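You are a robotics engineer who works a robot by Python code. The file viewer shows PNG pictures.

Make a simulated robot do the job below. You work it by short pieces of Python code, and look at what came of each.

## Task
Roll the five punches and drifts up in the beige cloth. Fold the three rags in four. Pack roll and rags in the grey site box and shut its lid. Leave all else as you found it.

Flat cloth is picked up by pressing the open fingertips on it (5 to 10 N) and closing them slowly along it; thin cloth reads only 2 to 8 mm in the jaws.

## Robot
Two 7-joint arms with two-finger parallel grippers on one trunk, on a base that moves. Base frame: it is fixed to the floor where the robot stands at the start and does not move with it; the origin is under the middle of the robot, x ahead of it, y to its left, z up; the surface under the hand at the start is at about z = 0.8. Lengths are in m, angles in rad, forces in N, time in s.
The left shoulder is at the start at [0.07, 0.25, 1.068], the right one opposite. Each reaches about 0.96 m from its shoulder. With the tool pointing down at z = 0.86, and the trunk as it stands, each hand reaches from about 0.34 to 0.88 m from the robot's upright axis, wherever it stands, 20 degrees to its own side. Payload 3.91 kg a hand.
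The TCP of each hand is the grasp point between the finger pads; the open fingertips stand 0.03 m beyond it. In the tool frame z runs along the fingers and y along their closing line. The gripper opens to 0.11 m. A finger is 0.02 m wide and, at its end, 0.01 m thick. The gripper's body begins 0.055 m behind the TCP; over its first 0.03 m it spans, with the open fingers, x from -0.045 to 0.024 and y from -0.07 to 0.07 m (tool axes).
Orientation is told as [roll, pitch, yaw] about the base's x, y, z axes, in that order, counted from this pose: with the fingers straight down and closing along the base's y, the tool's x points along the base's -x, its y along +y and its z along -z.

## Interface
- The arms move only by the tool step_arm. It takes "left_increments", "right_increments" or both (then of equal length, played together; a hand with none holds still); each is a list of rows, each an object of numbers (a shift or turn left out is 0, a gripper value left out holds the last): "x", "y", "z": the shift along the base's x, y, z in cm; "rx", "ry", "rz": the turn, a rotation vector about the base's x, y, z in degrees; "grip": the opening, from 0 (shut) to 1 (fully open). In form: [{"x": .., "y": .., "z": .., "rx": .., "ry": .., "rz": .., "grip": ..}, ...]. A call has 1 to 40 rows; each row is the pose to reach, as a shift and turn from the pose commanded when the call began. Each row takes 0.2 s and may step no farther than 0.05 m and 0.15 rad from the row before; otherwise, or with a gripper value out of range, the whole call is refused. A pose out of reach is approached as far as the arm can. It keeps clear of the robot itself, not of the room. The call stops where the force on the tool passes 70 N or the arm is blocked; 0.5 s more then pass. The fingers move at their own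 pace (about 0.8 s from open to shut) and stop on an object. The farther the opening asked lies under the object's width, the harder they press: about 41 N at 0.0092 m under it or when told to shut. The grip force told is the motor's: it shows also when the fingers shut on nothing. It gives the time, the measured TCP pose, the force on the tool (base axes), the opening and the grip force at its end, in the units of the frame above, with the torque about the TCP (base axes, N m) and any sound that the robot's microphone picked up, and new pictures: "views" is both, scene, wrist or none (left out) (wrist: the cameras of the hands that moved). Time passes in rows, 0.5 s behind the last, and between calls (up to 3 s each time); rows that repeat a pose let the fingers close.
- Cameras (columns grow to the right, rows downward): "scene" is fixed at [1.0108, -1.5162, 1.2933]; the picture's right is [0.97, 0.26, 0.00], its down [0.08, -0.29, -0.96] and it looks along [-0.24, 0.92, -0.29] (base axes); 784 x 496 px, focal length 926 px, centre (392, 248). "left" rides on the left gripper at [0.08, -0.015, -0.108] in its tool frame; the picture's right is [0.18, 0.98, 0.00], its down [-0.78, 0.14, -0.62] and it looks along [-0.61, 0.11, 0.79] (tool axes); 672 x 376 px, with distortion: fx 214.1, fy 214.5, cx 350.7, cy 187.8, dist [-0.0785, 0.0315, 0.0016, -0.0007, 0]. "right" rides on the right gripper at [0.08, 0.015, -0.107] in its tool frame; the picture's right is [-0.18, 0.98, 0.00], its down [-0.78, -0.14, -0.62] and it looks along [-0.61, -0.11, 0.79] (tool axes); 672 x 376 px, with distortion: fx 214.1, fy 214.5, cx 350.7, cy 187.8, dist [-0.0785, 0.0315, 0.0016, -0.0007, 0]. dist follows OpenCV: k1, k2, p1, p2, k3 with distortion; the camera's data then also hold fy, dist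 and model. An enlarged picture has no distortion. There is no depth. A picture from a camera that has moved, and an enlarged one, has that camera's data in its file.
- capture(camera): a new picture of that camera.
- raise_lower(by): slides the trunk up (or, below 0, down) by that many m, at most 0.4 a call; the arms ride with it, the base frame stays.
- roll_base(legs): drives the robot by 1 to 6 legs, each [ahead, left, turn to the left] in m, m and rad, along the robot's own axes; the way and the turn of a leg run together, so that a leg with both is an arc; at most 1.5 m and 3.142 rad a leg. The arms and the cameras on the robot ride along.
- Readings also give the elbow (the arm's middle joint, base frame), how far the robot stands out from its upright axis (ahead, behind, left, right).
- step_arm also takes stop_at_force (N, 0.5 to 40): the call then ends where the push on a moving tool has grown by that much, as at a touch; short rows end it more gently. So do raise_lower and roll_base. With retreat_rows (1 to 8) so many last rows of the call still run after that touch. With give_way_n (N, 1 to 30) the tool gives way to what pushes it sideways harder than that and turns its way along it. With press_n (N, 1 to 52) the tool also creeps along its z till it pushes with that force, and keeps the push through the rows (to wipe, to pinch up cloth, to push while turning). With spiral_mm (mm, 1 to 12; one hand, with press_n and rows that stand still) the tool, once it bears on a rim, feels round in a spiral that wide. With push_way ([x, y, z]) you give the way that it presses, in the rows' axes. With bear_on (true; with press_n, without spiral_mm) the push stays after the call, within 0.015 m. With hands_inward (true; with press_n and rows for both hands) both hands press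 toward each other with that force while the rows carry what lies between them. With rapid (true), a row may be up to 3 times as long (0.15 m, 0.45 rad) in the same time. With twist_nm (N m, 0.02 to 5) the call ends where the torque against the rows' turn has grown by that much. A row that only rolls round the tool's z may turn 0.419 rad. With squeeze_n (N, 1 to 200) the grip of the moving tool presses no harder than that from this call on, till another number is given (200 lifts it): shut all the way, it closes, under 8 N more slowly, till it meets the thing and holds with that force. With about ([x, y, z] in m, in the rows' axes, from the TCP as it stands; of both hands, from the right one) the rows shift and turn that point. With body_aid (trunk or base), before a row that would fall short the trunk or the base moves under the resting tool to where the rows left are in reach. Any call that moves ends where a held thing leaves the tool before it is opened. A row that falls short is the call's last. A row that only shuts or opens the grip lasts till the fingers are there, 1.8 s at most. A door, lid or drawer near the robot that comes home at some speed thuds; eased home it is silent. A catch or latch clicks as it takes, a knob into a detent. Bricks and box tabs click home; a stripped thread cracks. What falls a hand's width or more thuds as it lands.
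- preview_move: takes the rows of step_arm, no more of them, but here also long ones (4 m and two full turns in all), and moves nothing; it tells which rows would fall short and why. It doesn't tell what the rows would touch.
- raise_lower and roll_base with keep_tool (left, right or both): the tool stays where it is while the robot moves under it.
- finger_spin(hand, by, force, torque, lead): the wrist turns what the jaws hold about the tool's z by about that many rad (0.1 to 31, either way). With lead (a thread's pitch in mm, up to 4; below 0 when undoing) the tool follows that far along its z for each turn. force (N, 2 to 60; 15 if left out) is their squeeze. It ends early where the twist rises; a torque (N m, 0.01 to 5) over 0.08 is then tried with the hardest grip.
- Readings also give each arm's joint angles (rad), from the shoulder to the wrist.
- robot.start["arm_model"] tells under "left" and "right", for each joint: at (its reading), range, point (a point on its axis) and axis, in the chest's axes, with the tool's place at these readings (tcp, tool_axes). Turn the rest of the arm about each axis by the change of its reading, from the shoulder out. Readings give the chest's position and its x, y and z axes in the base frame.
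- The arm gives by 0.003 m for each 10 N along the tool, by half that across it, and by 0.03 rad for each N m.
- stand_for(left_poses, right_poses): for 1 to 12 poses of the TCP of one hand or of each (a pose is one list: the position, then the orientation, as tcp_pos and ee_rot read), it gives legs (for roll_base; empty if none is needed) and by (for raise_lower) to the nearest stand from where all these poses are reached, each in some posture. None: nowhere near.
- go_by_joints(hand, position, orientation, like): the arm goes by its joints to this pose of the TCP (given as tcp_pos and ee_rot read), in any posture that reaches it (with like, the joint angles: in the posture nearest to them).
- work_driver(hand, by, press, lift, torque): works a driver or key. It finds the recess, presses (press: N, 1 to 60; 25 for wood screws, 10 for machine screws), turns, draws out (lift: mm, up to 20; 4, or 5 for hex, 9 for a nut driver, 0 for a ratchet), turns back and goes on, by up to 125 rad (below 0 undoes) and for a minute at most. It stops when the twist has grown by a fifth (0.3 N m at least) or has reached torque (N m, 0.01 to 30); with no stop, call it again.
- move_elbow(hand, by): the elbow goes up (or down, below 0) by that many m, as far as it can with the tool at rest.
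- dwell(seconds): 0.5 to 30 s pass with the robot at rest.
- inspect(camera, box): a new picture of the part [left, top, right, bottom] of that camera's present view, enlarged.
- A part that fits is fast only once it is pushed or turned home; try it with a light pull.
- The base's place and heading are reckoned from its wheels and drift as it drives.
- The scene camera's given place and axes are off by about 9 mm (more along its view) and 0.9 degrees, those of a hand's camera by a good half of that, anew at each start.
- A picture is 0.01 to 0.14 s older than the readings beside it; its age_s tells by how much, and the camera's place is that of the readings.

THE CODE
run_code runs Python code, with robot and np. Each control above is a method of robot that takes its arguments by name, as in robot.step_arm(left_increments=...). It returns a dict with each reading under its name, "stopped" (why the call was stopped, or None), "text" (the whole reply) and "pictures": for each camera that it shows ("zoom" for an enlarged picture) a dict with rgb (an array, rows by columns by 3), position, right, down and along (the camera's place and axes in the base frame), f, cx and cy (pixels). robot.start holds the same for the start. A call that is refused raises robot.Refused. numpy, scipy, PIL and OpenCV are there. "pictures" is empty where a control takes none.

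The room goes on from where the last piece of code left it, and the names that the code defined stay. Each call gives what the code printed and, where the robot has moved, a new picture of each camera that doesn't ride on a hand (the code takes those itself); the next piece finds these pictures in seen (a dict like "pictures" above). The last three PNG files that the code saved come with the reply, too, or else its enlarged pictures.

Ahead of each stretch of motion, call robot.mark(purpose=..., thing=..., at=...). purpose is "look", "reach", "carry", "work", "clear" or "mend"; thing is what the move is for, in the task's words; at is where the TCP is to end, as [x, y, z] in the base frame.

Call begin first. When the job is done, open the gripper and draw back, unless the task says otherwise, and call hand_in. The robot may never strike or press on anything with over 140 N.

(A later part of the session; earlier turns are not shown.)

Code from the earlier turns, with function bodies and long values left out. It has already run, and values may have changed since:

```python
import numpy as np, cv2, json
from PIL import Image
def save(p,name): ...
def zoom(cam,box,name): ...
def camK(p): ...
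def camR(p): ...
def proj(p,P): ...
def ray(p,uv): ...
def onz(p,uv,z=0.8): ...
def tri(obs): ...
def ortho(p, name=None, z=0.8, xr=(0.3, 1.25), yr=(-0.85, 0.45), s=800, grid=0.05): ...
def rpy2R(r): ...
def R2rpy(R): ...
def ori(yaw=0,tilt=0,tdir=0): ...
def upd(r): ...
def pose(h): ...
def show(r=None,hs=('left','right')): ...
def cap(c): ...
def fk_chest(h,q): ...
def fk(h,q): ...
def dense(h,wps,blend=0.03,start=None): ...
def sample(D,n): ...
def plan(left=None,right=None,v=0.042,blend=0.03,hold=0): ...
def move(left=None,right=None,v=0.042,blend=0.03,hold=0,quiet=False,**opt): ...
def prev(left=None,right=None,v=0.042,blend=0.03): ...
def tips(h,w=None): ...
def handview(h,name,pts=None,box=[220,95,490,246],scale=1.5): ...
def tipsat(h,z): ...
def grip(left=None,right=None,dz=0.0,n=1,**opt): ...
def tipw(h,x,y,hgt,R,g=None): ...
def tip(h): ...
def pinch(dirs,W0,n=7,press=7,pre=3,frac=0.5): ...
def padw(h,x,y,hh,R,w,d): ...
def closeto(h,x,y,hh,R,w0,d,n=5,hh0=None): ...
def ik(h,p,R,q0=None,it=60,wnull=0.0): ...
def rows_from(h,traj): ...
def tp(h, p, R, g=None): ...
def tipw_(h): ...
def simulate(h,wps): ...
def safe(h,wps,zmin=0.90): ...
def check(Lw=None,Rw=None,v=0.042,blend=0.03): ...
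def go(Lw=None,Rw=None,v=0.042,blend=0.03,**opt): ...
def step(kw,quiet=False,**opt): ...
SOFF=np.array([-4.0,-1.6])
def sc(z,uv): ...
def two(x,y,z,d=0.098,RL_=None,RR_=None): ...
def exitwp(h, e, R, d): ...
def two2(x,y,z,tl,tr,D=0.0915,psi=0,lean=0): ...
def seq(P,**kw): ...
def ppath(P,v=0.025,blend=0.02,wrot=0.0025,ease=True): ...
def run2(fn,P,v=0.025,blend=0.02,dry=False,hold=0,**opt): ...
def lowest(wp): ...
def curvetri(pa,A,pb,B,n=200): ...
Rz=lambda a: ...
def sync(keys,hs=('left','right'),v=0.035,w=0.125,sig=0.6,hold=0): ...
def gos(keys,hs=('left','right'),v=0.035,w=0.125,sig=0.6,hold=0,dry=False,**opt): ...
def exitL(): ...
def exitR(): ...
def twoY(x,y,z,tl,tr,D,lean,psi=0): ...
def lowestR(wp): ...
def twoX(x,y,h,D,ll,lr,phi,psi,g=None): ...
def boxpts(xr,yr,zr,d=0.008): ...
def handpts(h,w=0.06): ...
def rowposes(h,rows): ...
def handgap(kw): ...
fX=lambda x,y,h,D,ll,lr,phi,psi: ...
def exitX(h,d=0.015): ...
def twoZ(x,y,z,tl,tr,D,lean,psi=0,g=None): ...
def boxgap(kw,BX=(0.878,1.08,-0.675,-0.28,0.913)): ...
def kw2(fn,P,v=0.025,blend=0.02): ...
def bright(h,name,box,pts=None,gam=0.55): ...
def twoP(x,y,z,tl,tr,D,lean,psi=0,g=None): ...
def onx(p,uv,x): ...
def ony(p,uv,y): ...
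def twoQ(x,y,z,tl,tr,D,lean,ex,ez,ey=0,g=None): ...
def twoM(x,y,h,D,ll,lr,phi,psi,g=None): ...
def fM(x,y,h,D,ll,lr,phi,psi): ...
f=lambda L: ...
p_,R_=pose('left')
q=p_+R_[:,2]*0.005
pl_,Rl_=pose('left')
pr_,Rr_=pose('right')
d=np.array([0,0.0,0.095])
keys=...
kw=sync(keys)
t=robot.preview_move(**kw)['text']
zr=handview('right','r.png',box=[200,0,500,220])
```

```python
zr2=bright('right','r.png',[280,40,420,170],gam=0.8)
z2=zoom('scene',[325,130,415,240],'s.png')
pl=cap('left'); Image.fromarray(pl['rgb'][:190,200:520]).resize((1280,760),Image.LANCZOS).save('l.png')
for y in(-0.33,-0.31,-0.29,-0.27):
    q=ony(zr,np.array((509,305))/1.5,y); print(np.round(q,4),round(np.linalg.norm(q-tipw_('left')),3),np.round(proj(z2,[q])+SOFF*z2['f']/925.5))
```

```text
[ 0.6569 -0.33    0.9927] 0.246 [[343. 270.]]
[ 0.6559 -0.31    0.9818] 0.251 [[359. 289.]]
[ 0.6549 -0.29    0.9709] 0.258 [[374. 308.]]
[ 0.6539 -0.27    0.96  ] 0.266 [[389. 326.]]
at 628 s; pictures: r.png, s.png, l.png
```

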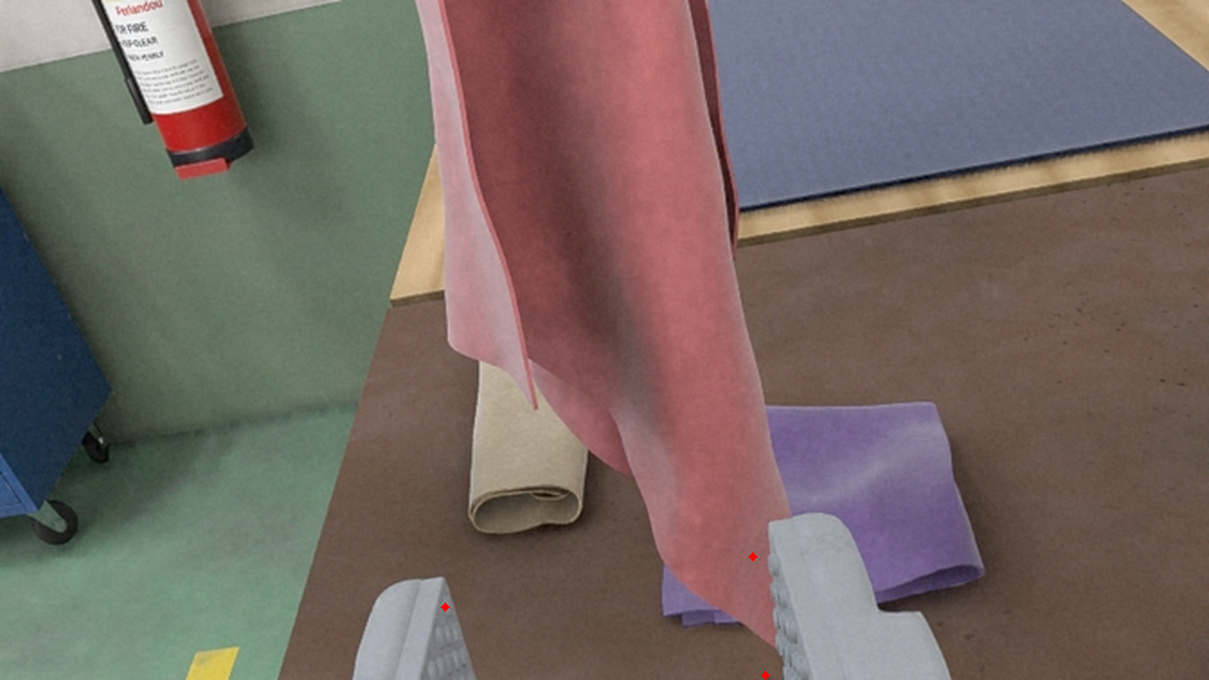

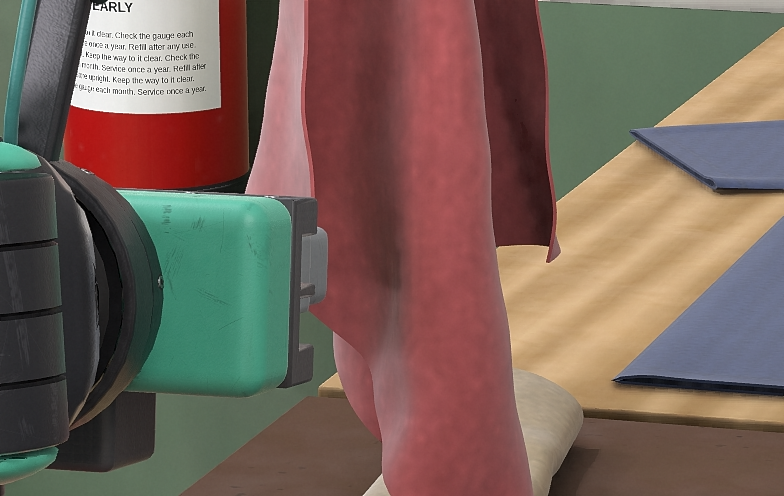

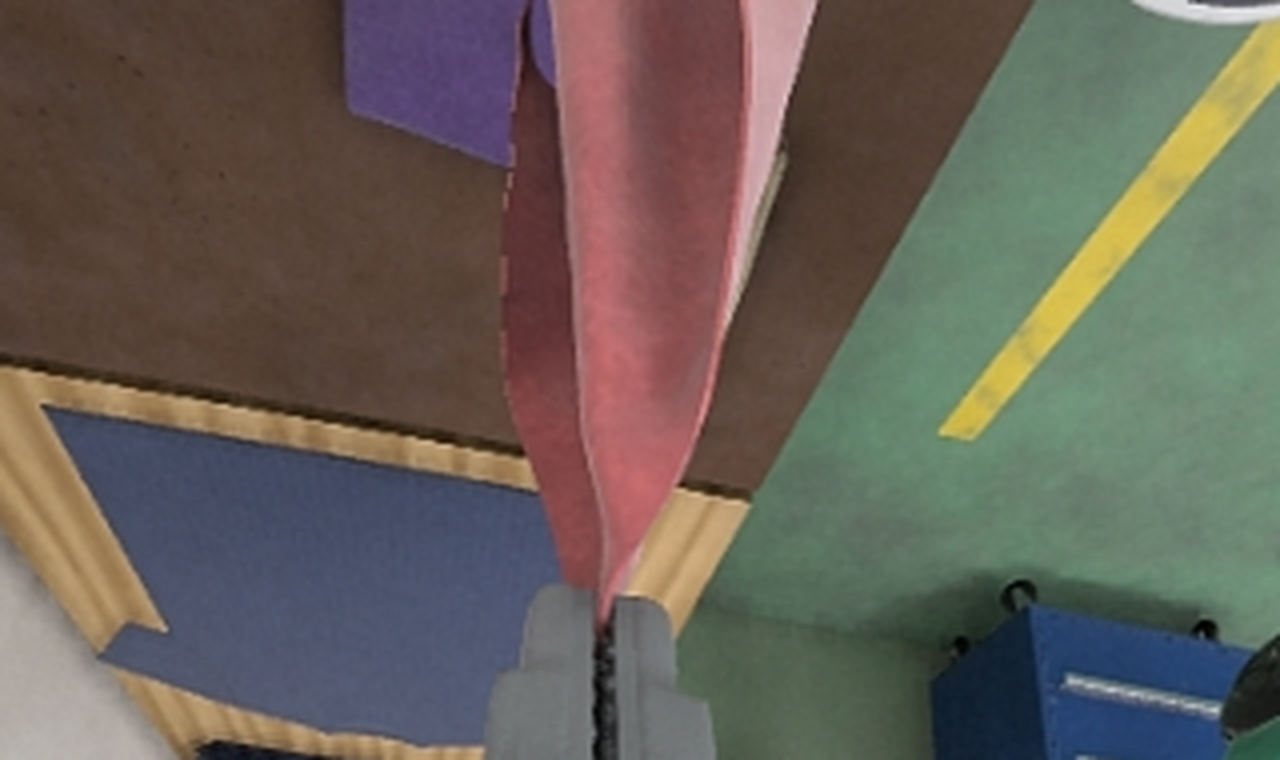

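```python
zrA=bright('right','s.png',[280,40,420,170],gam=0.8)
for y in(-0.33,-0.32,-0.31,-0.30,-0.29):
    q=ony(zr2,np.array((535,408))/1.8,y); print(np.round(q,4),round(np.linalg.norm(q-tipw_('left')),3))
E=curvetri(zr2,f([(452,70),(470,170),(490,230),(513,290)]),z2,np.array([sc(z2,u) for u in[(306,0),(302,70),(306,130),(312,195)]]))
```

```text
[ 0.6372 -0.33    0.9947] 0.245
[ 0.6359 -0.32    0.9893] 0.247
[ 0.6346 -0.31    0.984 ] 0.249
[ 0.6333 -0.3     0.9786] 0.253
[ 0.632  -0.29    0.9732] 0.256
[ 0.6315 -0.2853  1.0562] 0.0 32
[ 0.6288 -0.2773  1.0325] 0.0 103
[ 0.6303 -0.2789  1.0183] 0.0 152
[ 0.6333 -0.2852  1.0048] 0.0002 199
at 628 s; pictures: s.png
```

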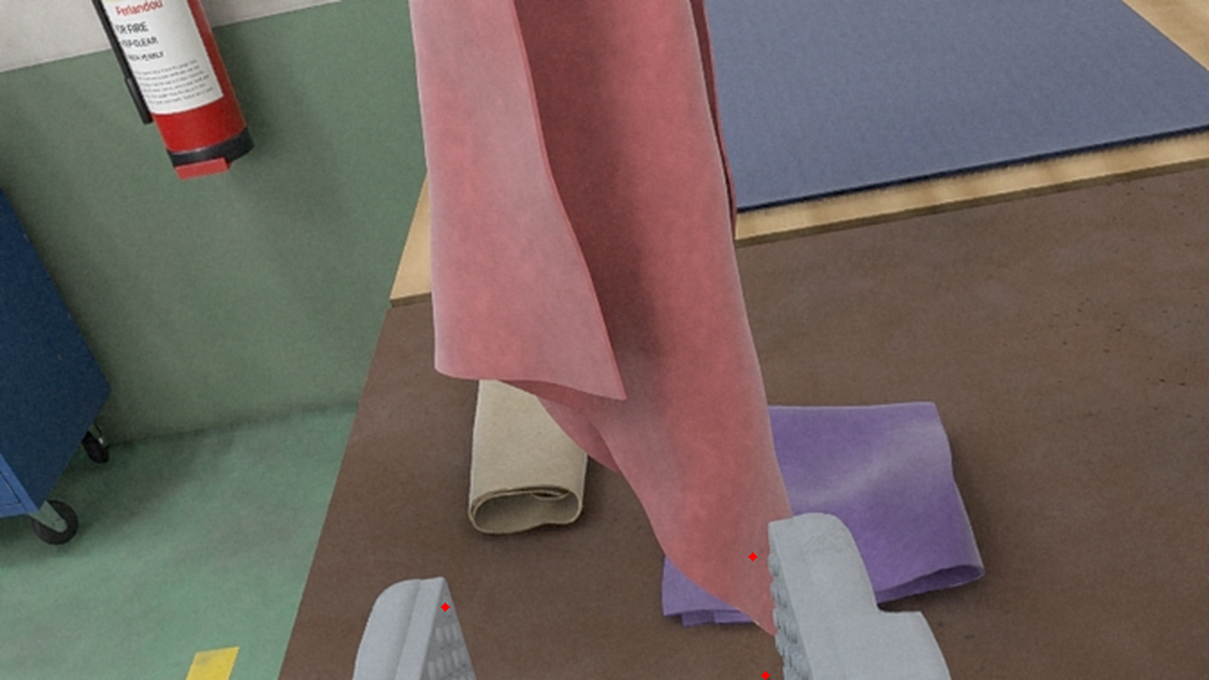

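```python
r=upd(robot.dwell(seconds=8))
ims=[]
for i in range(4):
    zq=robot.inspect(camera='right',box=[310,60,390,150])['pictures']['zoom']; ims.append(zq['rgb'][:,180:520])
    if i<3: robot.dwell(seconds=0.5)
Image.fromarray(np.hstack(ims)).save('s.png')
```

```text
at 638 s; pictures: scene, s.png
```

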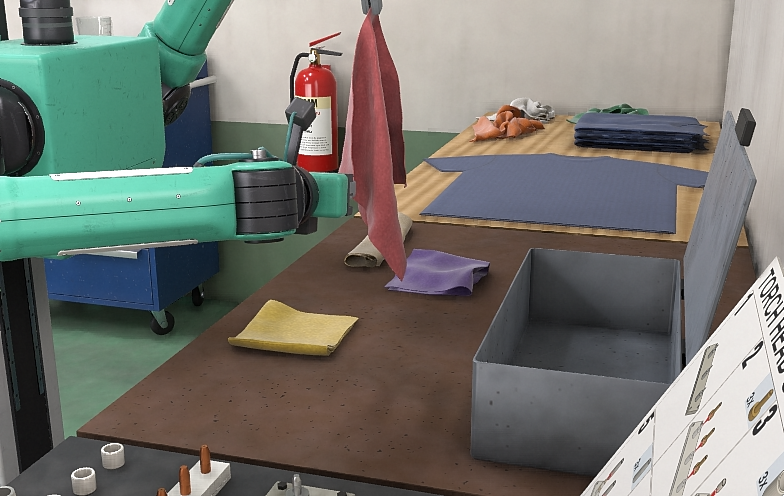

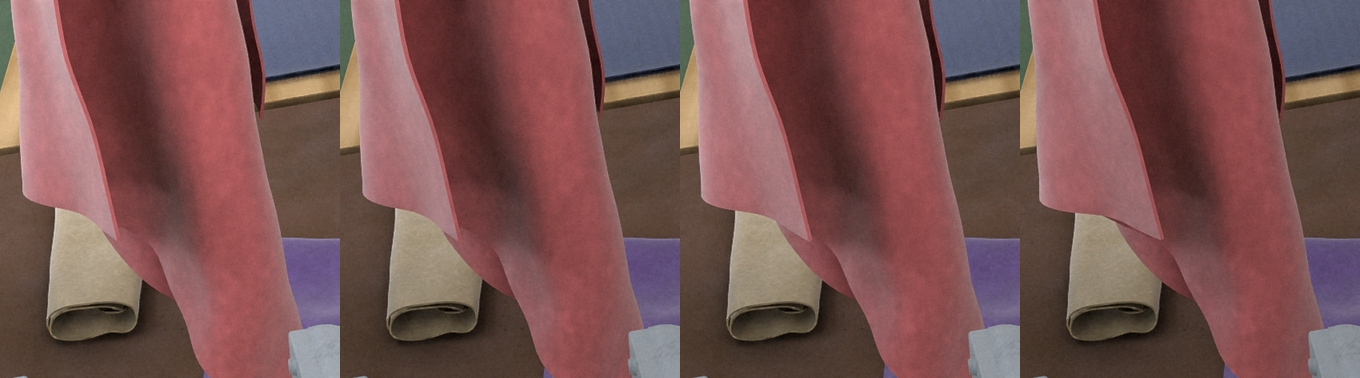

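```python
zrA=robot.inspect(camera='right',box=[280,40,420,170])['pictures']['zoom']
Image.fromarray(zrA['rgb']).resize((1209,680),Image.LANCZOS).save('s.png')
C=np.array([0.643,-0.297,0.977]); RRm=ori(-80,79,100)
keys=[(tp('right',C-RRm[:,2]*0.04+RRm[:,0]*0.010,RRm,0.04),)]
robot.mark(purpose='mend',thing='pink rag',at=[float(v) for v in keys[-1][0][0]])
r=gos(keys,('right',),v=0.028)
zr2=bright('right','r.png',[280,60,420,190],np.array([C]),gam=0.8)
z2=zoom('scene',[325,130,415,240],'l.png')
```

```text
t 639.5 stopped: None
  right pos [0.6548, -0.3628, 1.0004] rot [ -0.3  78.9 -80.3] F [0.7, 0.4, 0.1] w 0.0394 gf 0.0 q [1.569, 0.901, -1.649, 1.798, -0.211, 0.848, -1.504]
at 640 s; pictures: scene, s.png, r.png, l.png
```

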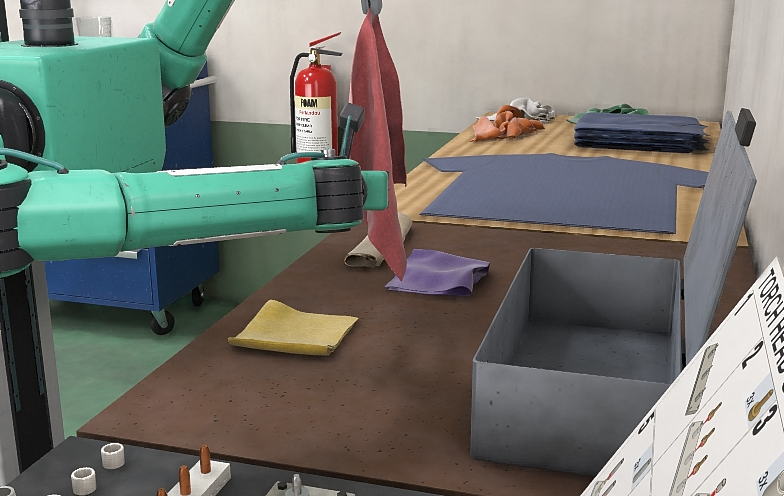

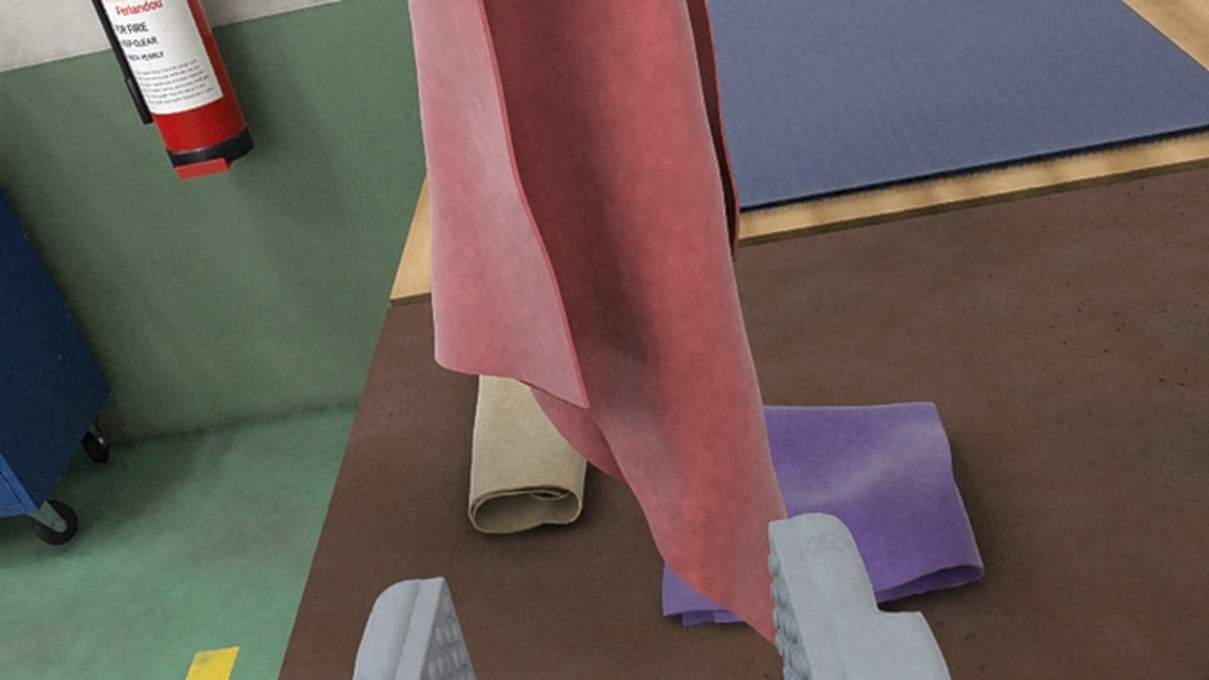

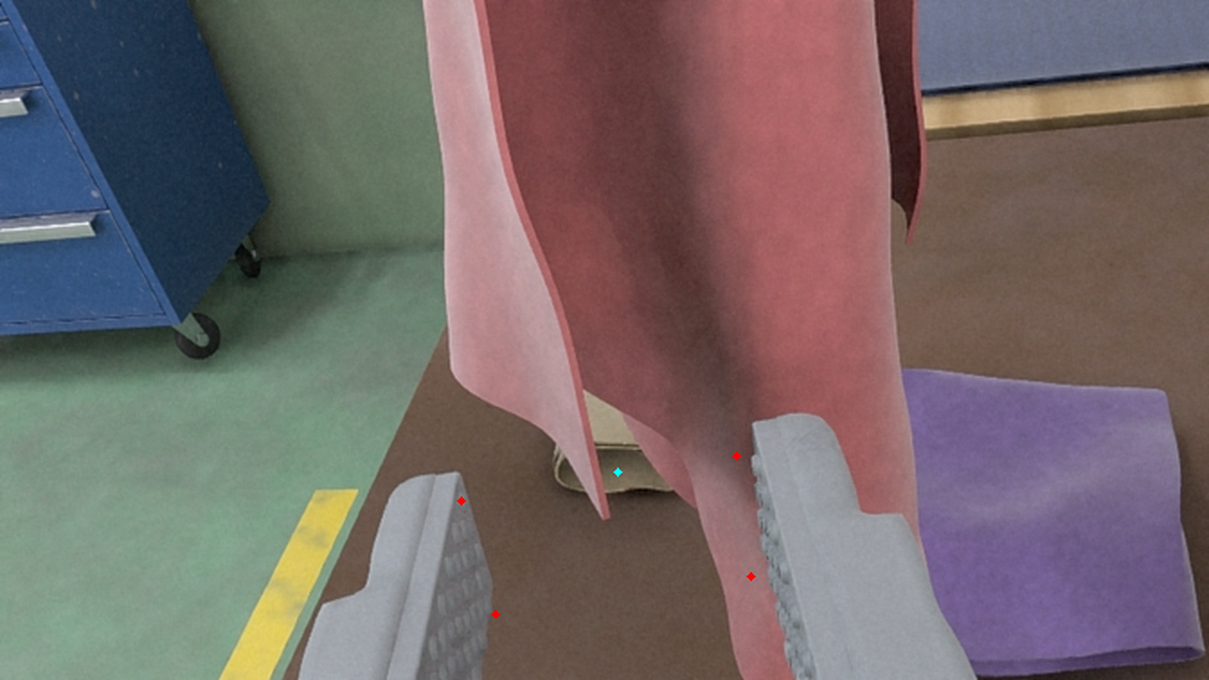

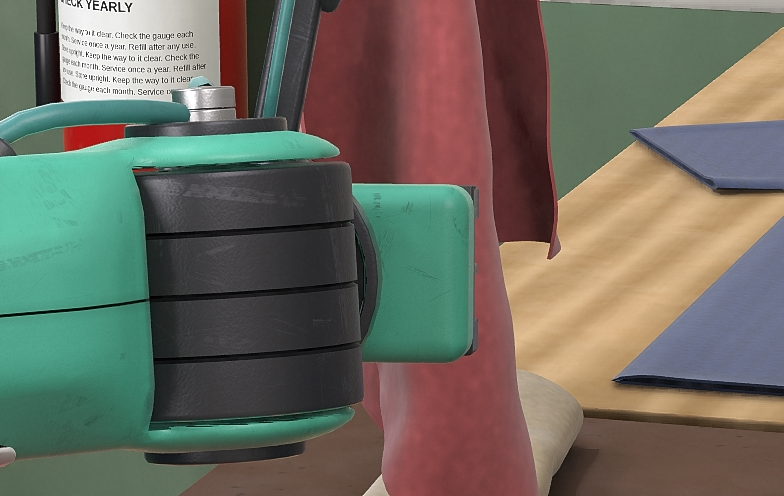

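```python
C,e=tri([(zrA,np.array((587,407))/1.8),(zr2,np.array((607,518))/1.8)]); print(C,e,np.linalg.norm(C-tipw_('left')))
print(tri([(zrA,np.array((438,360))/1.8),(zr2,np.array((455,378))/1.8)]),tri([(zrA,np.array((515,378))/1.8),(zr2,np.array((545,430))/1.8)]))
print(tri([(zrA,np.array((548,260))/1.8),(zr2,np.array((552,290))/1.8)]))
```

```text
[ 0.6485 -0.326   0.991 ] [0.0009857646222204762, 0.0009857646222204144] 0.24681841761706033
(array([ 0.6058, -0.2701,  0.9819]), [0.0011904375094911183, 0.0011904375094909153]) (array([ 0.6293, -0.2916,  0.9834]), [0.000640547354692459, 0.0006405473546923551])
(array([ 0.646 , -0.3183,  1.0248]), [0.001334587982931322, 0.0013345879829314252])
at 640 s; pictures: none, as the robot has not moved
```

```python
RRm=ori(-70,78,110)
T=C+RRm[:,2]*0.021+RRm[:,0]*0.010
keys=[(tp('right',T,RRm,0.03),)]
r=gos(keys,('right',),v=0.018,sig=0.4)
zr3=bright('right','r.png',[280,90,420,220],np.array([C]),gam=0.8)
```

```text
t 640.7 stopped: None
  right pos [0.6511, -0.3322, 1.0023] rot [ -1.   78.1 -70.8] F [0.7, 0.5, 0.2] w 0.0295 gf 0.0 q [1.567, 0.782, -1.635, 1.703, -0.22, 1.0, -1.513]
at 641 s; pictures: scene, r.png
```

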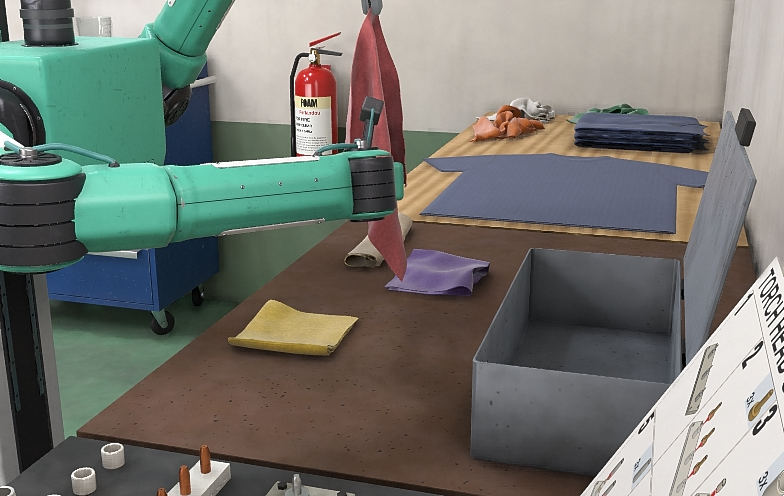

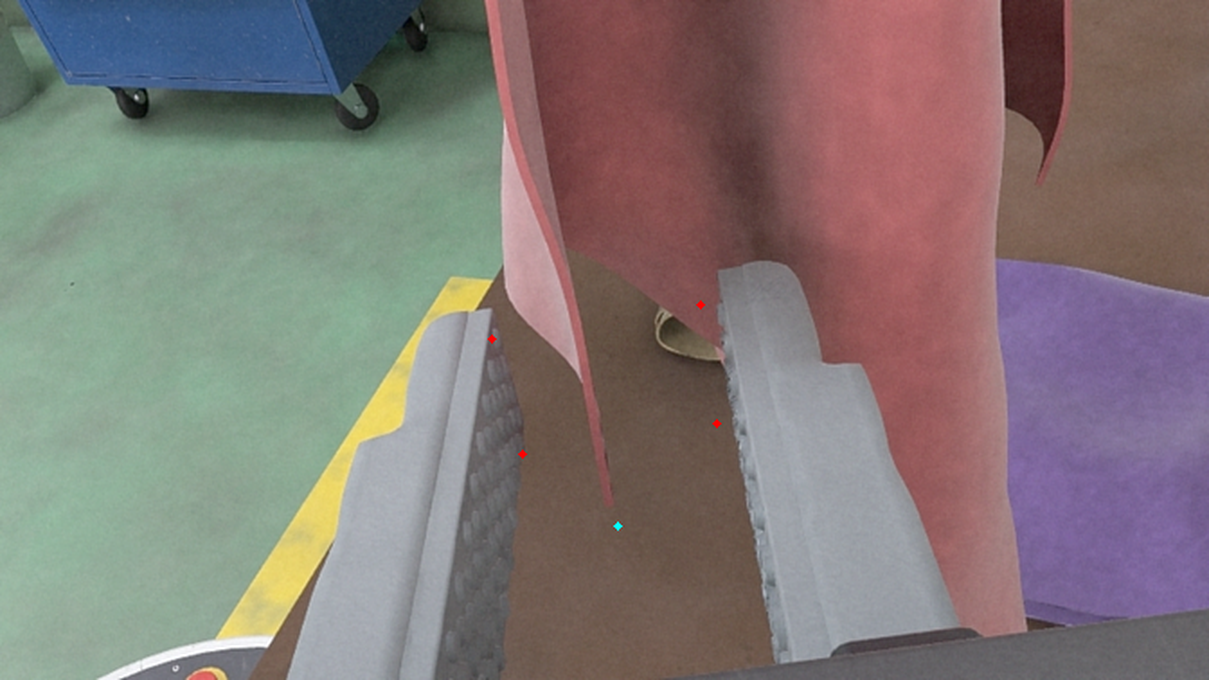

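```python
p_,R_=pose('right'); q=p_+R_[:,2]*0.003
r=step({'right_increments':rows_from('right',[(q,R_,0.026)]+[(q,R_,0.0)]*2)})
pl_,Rl_=pose('left'); pr_,Rr_=pose('right')
ex_=lambda p,R:p+R@[0.01,0,0.015]
print(np.linalg.norm(ex_(pl_,Rl_)-ex_(pr_,Rr_)))
keys=[(tp('left',[0.66,-0.245,1.19],ori(90,-11,-90)),tp('right',[0.655,-0.435,1.06],ori(-80,44,100))),twoZ(0.665,-0.372,1.125,8,8,0.226,0)]
kw=sync(keys,v=0.03); print(handgap(kw))
PL=rowposes('left',kw['left_increments']);PR=rowposes('right',kw['right_increments'])
print(np.round([np.linalg.norm(ex_(*a)-ex_(*b)) for a,b in zip(PL,PR)],3))
gos(keys,v=0.03,dry=True)
```

```text
t 641.6 stopped: None
  right pos [0.6497, -0.3294, 1.0014] rot [ -1.2  78.2 -71. ] F [0.7, 0.3, 0.2] w 0.0019 gf 41.1 q [1.566, 0.778, -1.635, 1.707, -0.22, 0.993, -1.513]
0.2307250917743782
[0.133 0.116 0.101 0.09  0.085 0.081 0.071 0.062 0.056 0.054 0.054 0.055]
[0.225 0.216 0.209 0.208 0.212 0.215 0.213 0.212 0.213 0.217 0.223 0.226]
12 rows every row is in reach [(True, np.float64(1.344)), (True, np.float64(1.072))]
at 642 s; pictures: scene
```

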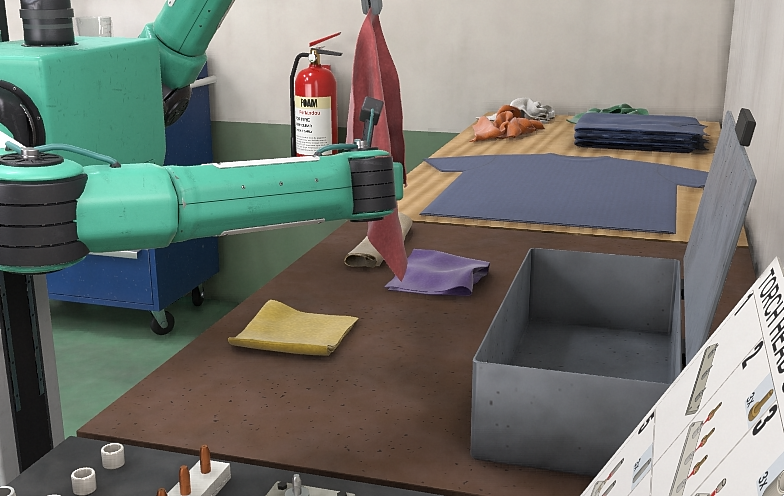

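```python
keys=[(tp('left',[0.66,-0.245,1.205],ori(90,-11,-90)),tp('right',[0.655,-0.44,1.075],ori(-80,44,100))),twoZ(0.668,-0.372,1.135,8,8,0.228,0)]
robot.mark(purpose='work',thing='pink rag',at=[float(v) for v in keys[-1][0][0]])
r=gos(keys,v=0.028)
```

```text
t 644.8 stopped: None
  left pos [0.6679, -0.2449, 1.1479] rot [-0.1  8.  90.1] F [-0.1, 0.5, 0.2] w 0.0019 gf 40.7 q [2.382, 0.307, -2.026, 1.506, -0.726, 1.389, -0.585]
  right pos [0.6679, -0.4979, 1.1492] rot [  0.3   7.8 -89.6] F [0.0, 0.6, -0.6] w 0.0019 gf 40.9 q [2.36, 0.738, -1.988, 1.634, -0.916, 1.585, -0.766]
at 645 s; pictures: scene
```

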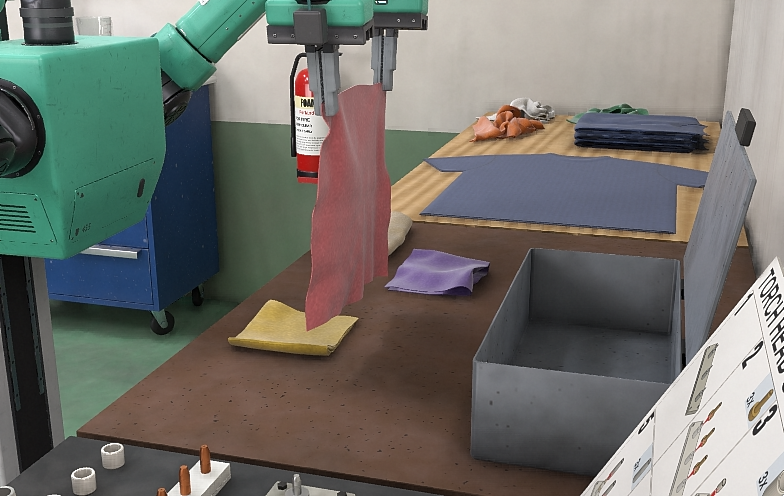

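```python
z=zoom('scene',[230,40,530,350],'a.png')
pl=cap('left'); pr=cap('right')
Image.fromarray(np.vstack([pl['rgb'],pr['rgb']])).resize((1008,1128)).save('b.png')
z3=zoom('scene',[290,50,410,135],'c.png')
```

```text
at 646 s; pictures: a.png, b.png, c.png
```

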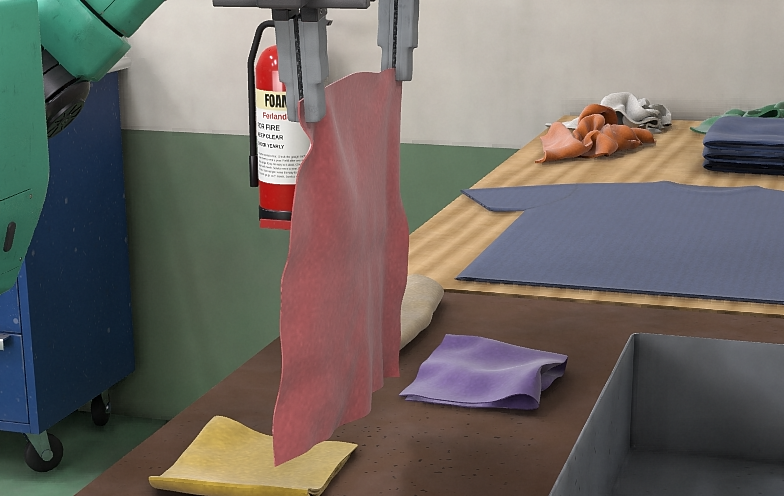

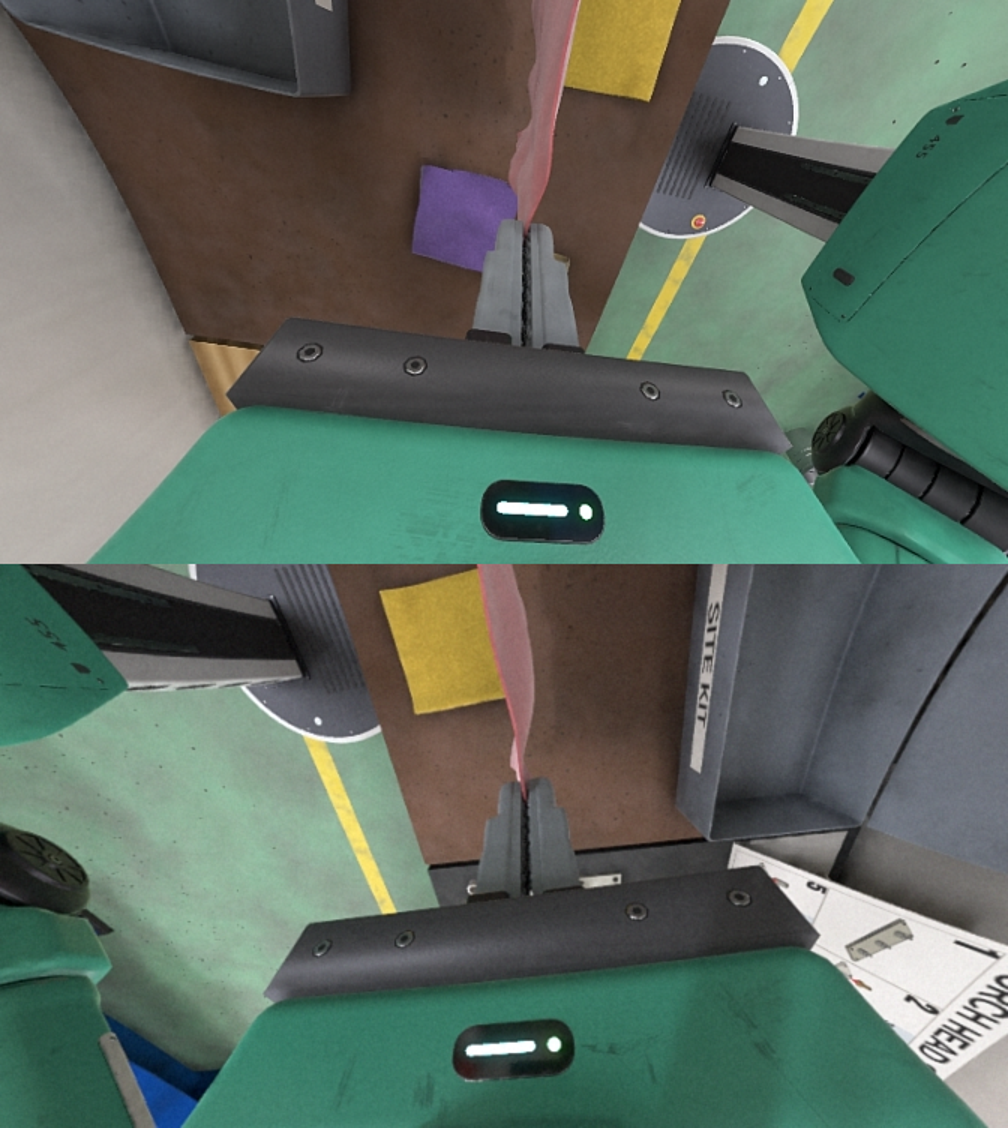

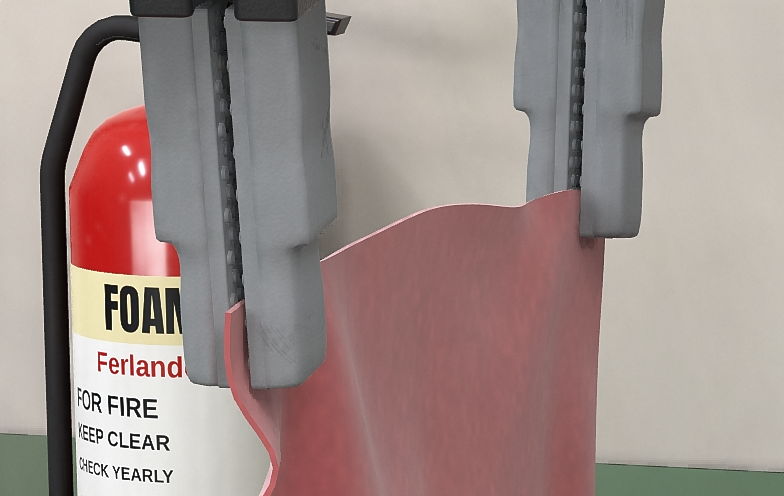

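```python
print(ony(z,sc(z,(277,465)),-0.51),ony(z,sc(z,(399,375)),-0.24))
print(tri([(z,sc(z,(399,375))),(pl,(510/1.5,182/1.5))]))
print(onz(pr,np.array([(505,699-564),(480,570-564)])/1.5,0.806),onz(pl,np.array([(567,86),(423,166),(515,180)])/1.5,0.806))
print('box',onz(pr,np.array([(678,805-564),(692,620-564)])/1.5,0.80),onz(pr,np.array([(712,838-564),(728,570-564)])/1.5,0.913),onz(pl,np.array([(349,92)])/1.5,0.80),onz(pl,np.array([(300,95)])/1.5,0.913))
def twoZe(x,y,z,tl,tr,D,lean,ex,ez,g=None):
    a,b=twoZ(x,y,z,tl,tr,D,lean,0,g); e=np.array([ex,0,ez])/2
    return (a[0]+e,a[1],a[2]),(b[0]-e,b[1],b[2])
P=[(0.668,-0.372,1.135,8,8,0.228,0,0,0),(0.664,-0.372,1.078,8,8,0.229,0,0,0.004),(0.682,-0.372,1.048,8,8,0.229,0,0,0.004),(0.76,-0.372,0.975,8,8,0.229,-2,0,0.003),(0.862,-0.372,0.945,8,8,0.229,-8,0,0.002)]
kw=kw2(twoZe,P,v=0.022); print(boxgap(kw),handgap(kw).min()); run2(twoZe,P,v=0.022,dry=True)
```

```text
[ 0.6428 -0.51    0.8547] [ 0.6684 -0.24    0.8414]
(array([ 0.6692, -0.2132,  0.833 ]), [0.007709012568004749, 0.0077090125680044745])
[[ 0.6375 -0.4672  0.806 ]
 [ 0.6371 -0.3258  0.806 ]] [[ 0.6245 -0.3361  0.806 ]
 [ 0.7982 -0.2068  0.806 ]
 [ 0.6697 -0.2088  0.806 ]]
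box [[ 0.8755 -0.6625  0.8   ]
 [ 0.8816 -0.415   0.8   ]] [[ 0.8748 -0.6597  0.913 ]
 [ 0.8614 -0.3871  0.913 ]] [[ 0.8965 -0.2832  0.8   ]] [[ 0.892  -0.2796  0.913 ]]
[np.float64(0.029), np.float64(0.015)] 0.058
16 rows every row is in reach (True, np.float64(1.212)) (True, np.float64(1.19))
at 646 s; pictures: scene
```

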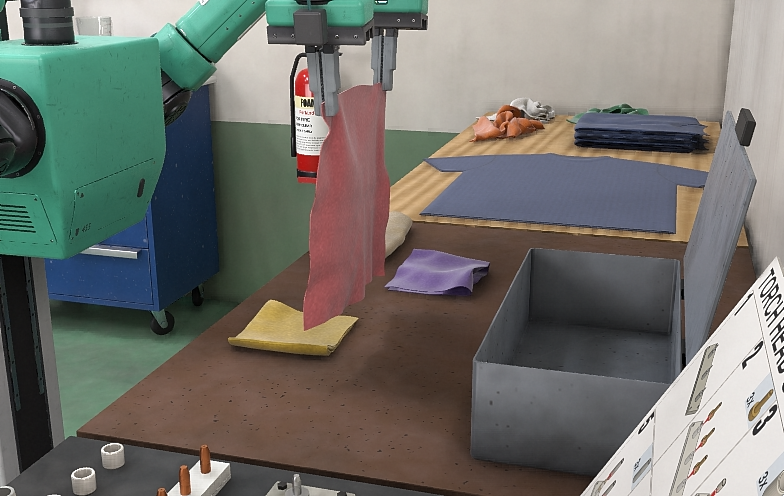

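```python
P=[(0.668,-0.372,1.135,8,8,0.228,0,0,0),(0.666,-0.374,1.088,8,8,0.229,0,0,0.005),(0.686,-0.375,1.055,8,8,0.229,0,0,0.005),(0.76,-0.375,0.985,8,8,0.229,-2,0,0.004),(0.860,-0.375,0.948,8,8,0.229,-6,0.002,0.002)]
kw=kw2(twoZe,P,v=0.022); print(boxgap(kw))
robot.mark(purpose='work',thing='pink rag',at=[float(v) for v in twoZe(*P[-1])[0][0]])
r=run2(twoZe,P,v=0.022); Plast=P[-1]
```

```text
[np.float64(0.029), np.float64(0.018)]
t 649.8 stopped: None
  left pos [0.8592, -0.2487, 0.9623] rot [-6.   7.7 89.3] F [-0.1, 0.7, 0.1] w 0.0019 gf 41.2 q [1.963, 0.105, -2.159, 1.005, -0.904, 1.199, -0.869]
  right pos [0.8578, -0.5011, 0.9601] rot [  5.9   7.9 -89.2] F [0.3, 0.4, -0.2] w 0.0019 gf 41.1 q [1.946, 0.513, -2.07, 1.171, -1.082, 1.269, -1.049]
at 650 s; pictures: scene
```

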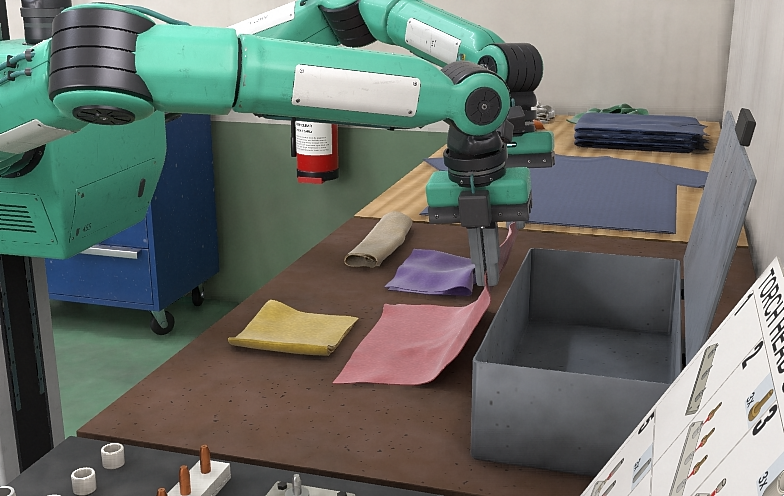

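```python
z=zoom('scene',[270,220,530,410],'a.png')
pl=cap('left'); pr=cap('right')
Image.fromarray(np.vstack([pl['rgb'],pr['rgb']])).resize((1008,1128)).save('b.png')
XR,YR=(0.58,0.92),(-0.58,-0.16)
Image.fromarray(np.hstack([ortho(q,None,0.802,XR,YR,1500) for q in(z,pl,pr)])).save('c.png')
```

```text
at 650 s; pictures: a.png, b.png, c.png
```

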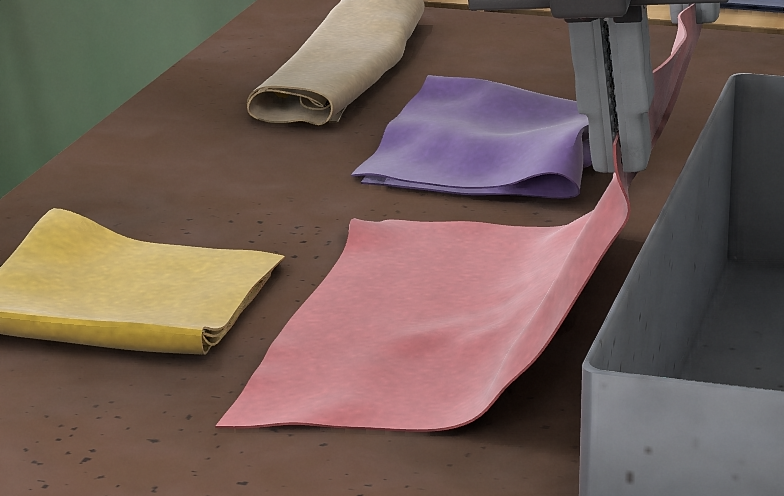

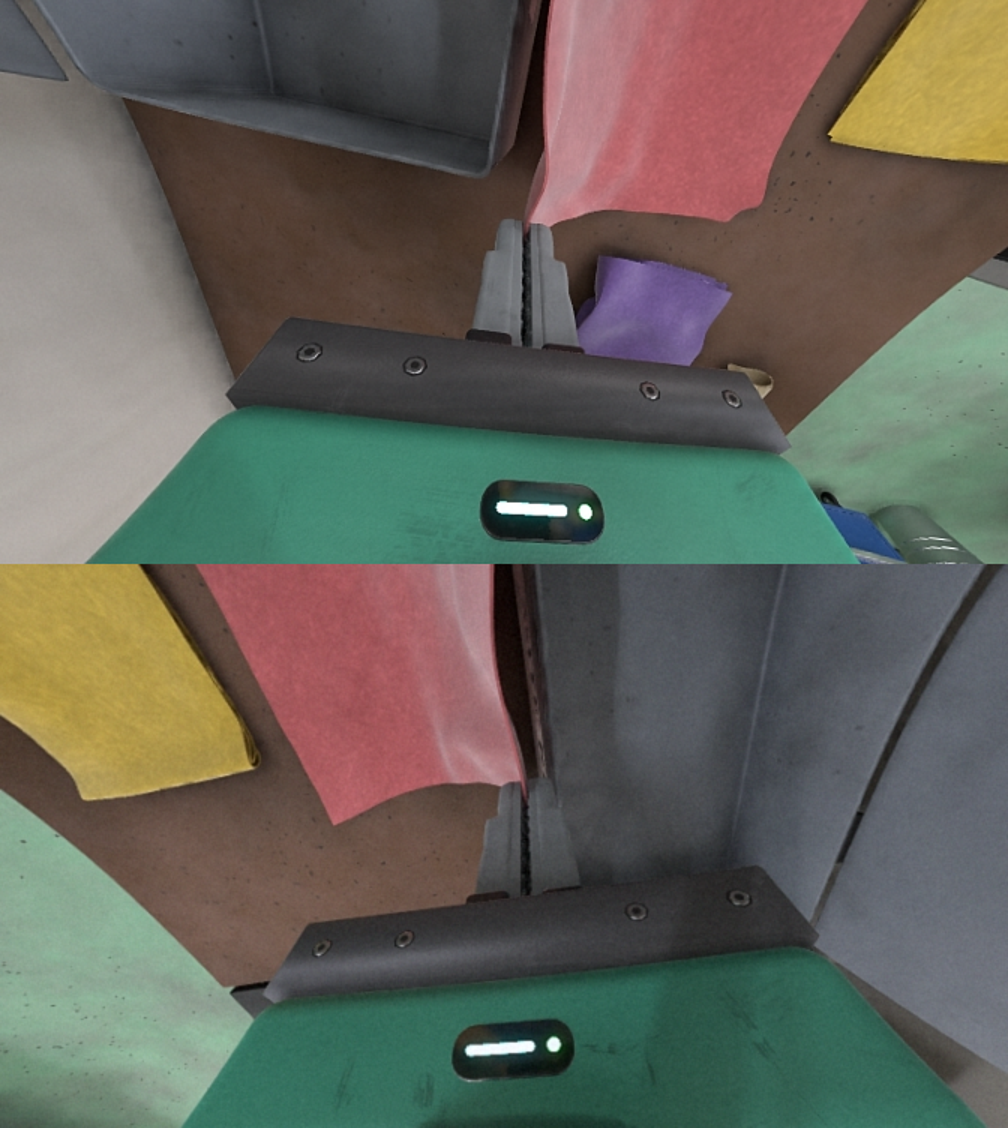

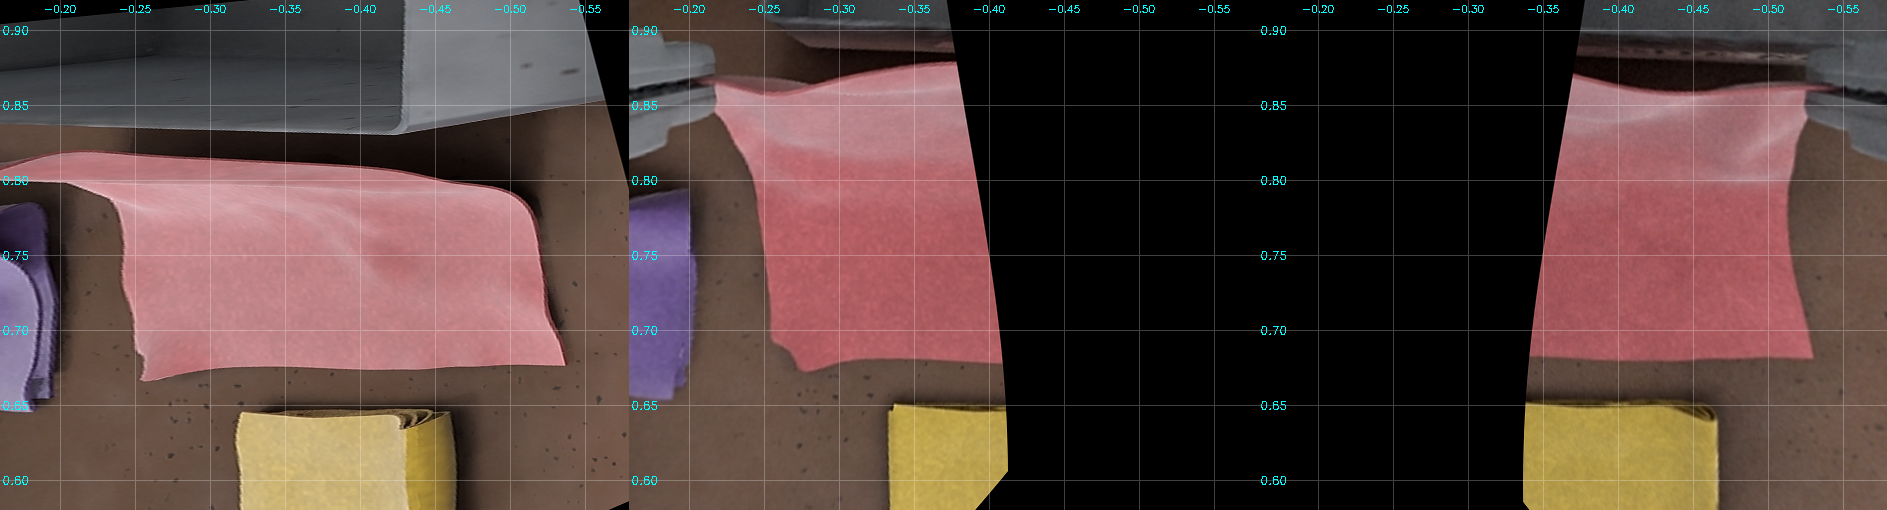

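```python
z2=zoom('scene',[365,290,430,330],'a.png')
zl=bright('left','b.png',[440,90,560,170],gam=0.8)
```

```text
at 650 s; pictures: a.png, b.png
```

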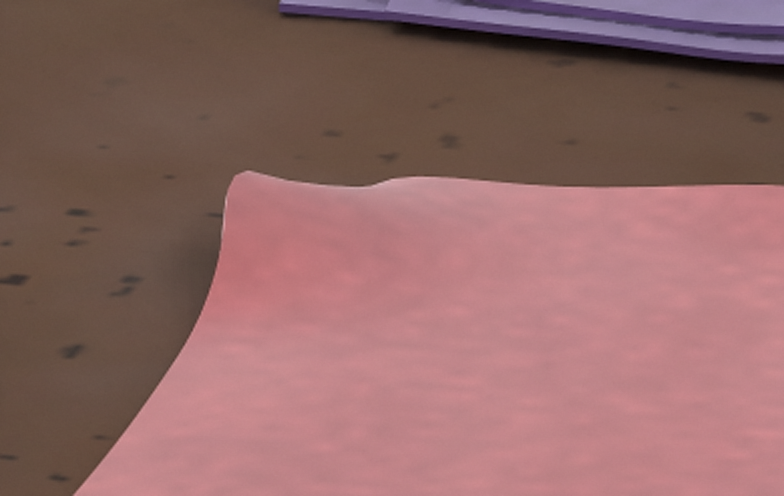

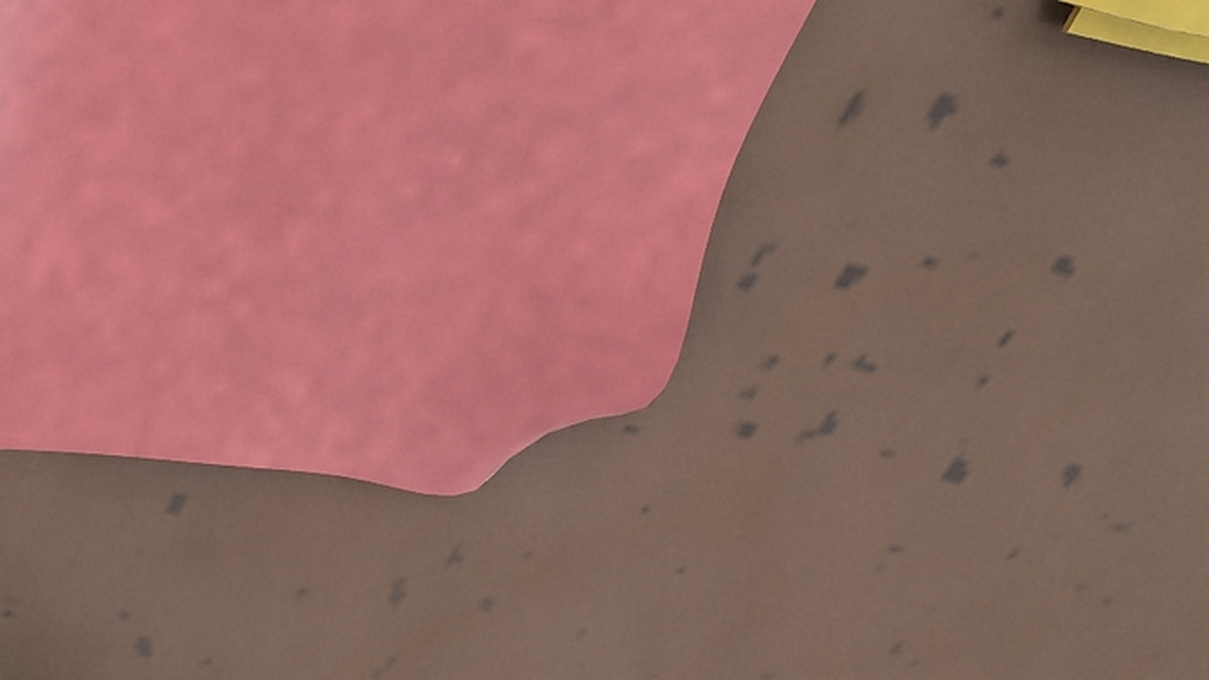

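```python
P=[Plast,(0.812,-0.380,0.932,8,8,0.229,-11,0,0.002),(0.745,-0.385,0.890,8,8,0.229,-22,-0.002,0.001),(0.691,-0.389,0.836,8,8,0.229,-30,-0.004,0.0)]
kw=kw2(twoZe,P,v=0.02); print(boxgap(kw),handgap(kw).min(),[lowest(w) for w in twoZe(*P[-1])])
robot.mark(purpose='work',thing='pink rag',at=[float(v) for v in twoZe(*P[-1])[0][0]])
r=run2(twoZe,P,v=0.02)
if r is not None:
    Plast=P[-1]
    z=zoom('scene',[290,270,500,403],'a.png')
    pl=cap('left'); pr=cap('right')
    Image.fromarray(np.vstack([pl['rgb'],pr['rgb']])).resize((1008,1128)).save('b.png')
    Image.fromarray(np.hstack([ortho(q,None,0.804,XR,YR,1500) for q in(z,pl,pr)])).save('c.png')
```

```text
[np.float64(0.027), np.float64(0.017)] 0.058 [array([0.854, 0.89 , 0.815]), array([0.854, 0.89 , 0.815])]
t 652.8 stopped: None
  left pos [0.6824, -0.2628, 0.8479] rot [-30.    7.2  85.8] F [0.0, 0.8, 0.1] w 0.0019 gf 40.8 q [1.984, 0.267, -2.204, 1.946, -2.009, 0.871, 0.286]
  right pos [0.6867, -0.5152, 0.8479] rot [ 29.8   7.1 -86. ] F [-0.2, 0.5, -0.5] w 0.0019 gf 40.9 q [1.922, 0.951, -2.173, 2.094, -2.046, 0.871, -0.272]
at 653 s; pictures: scene, a.png, b.png, c.png
```

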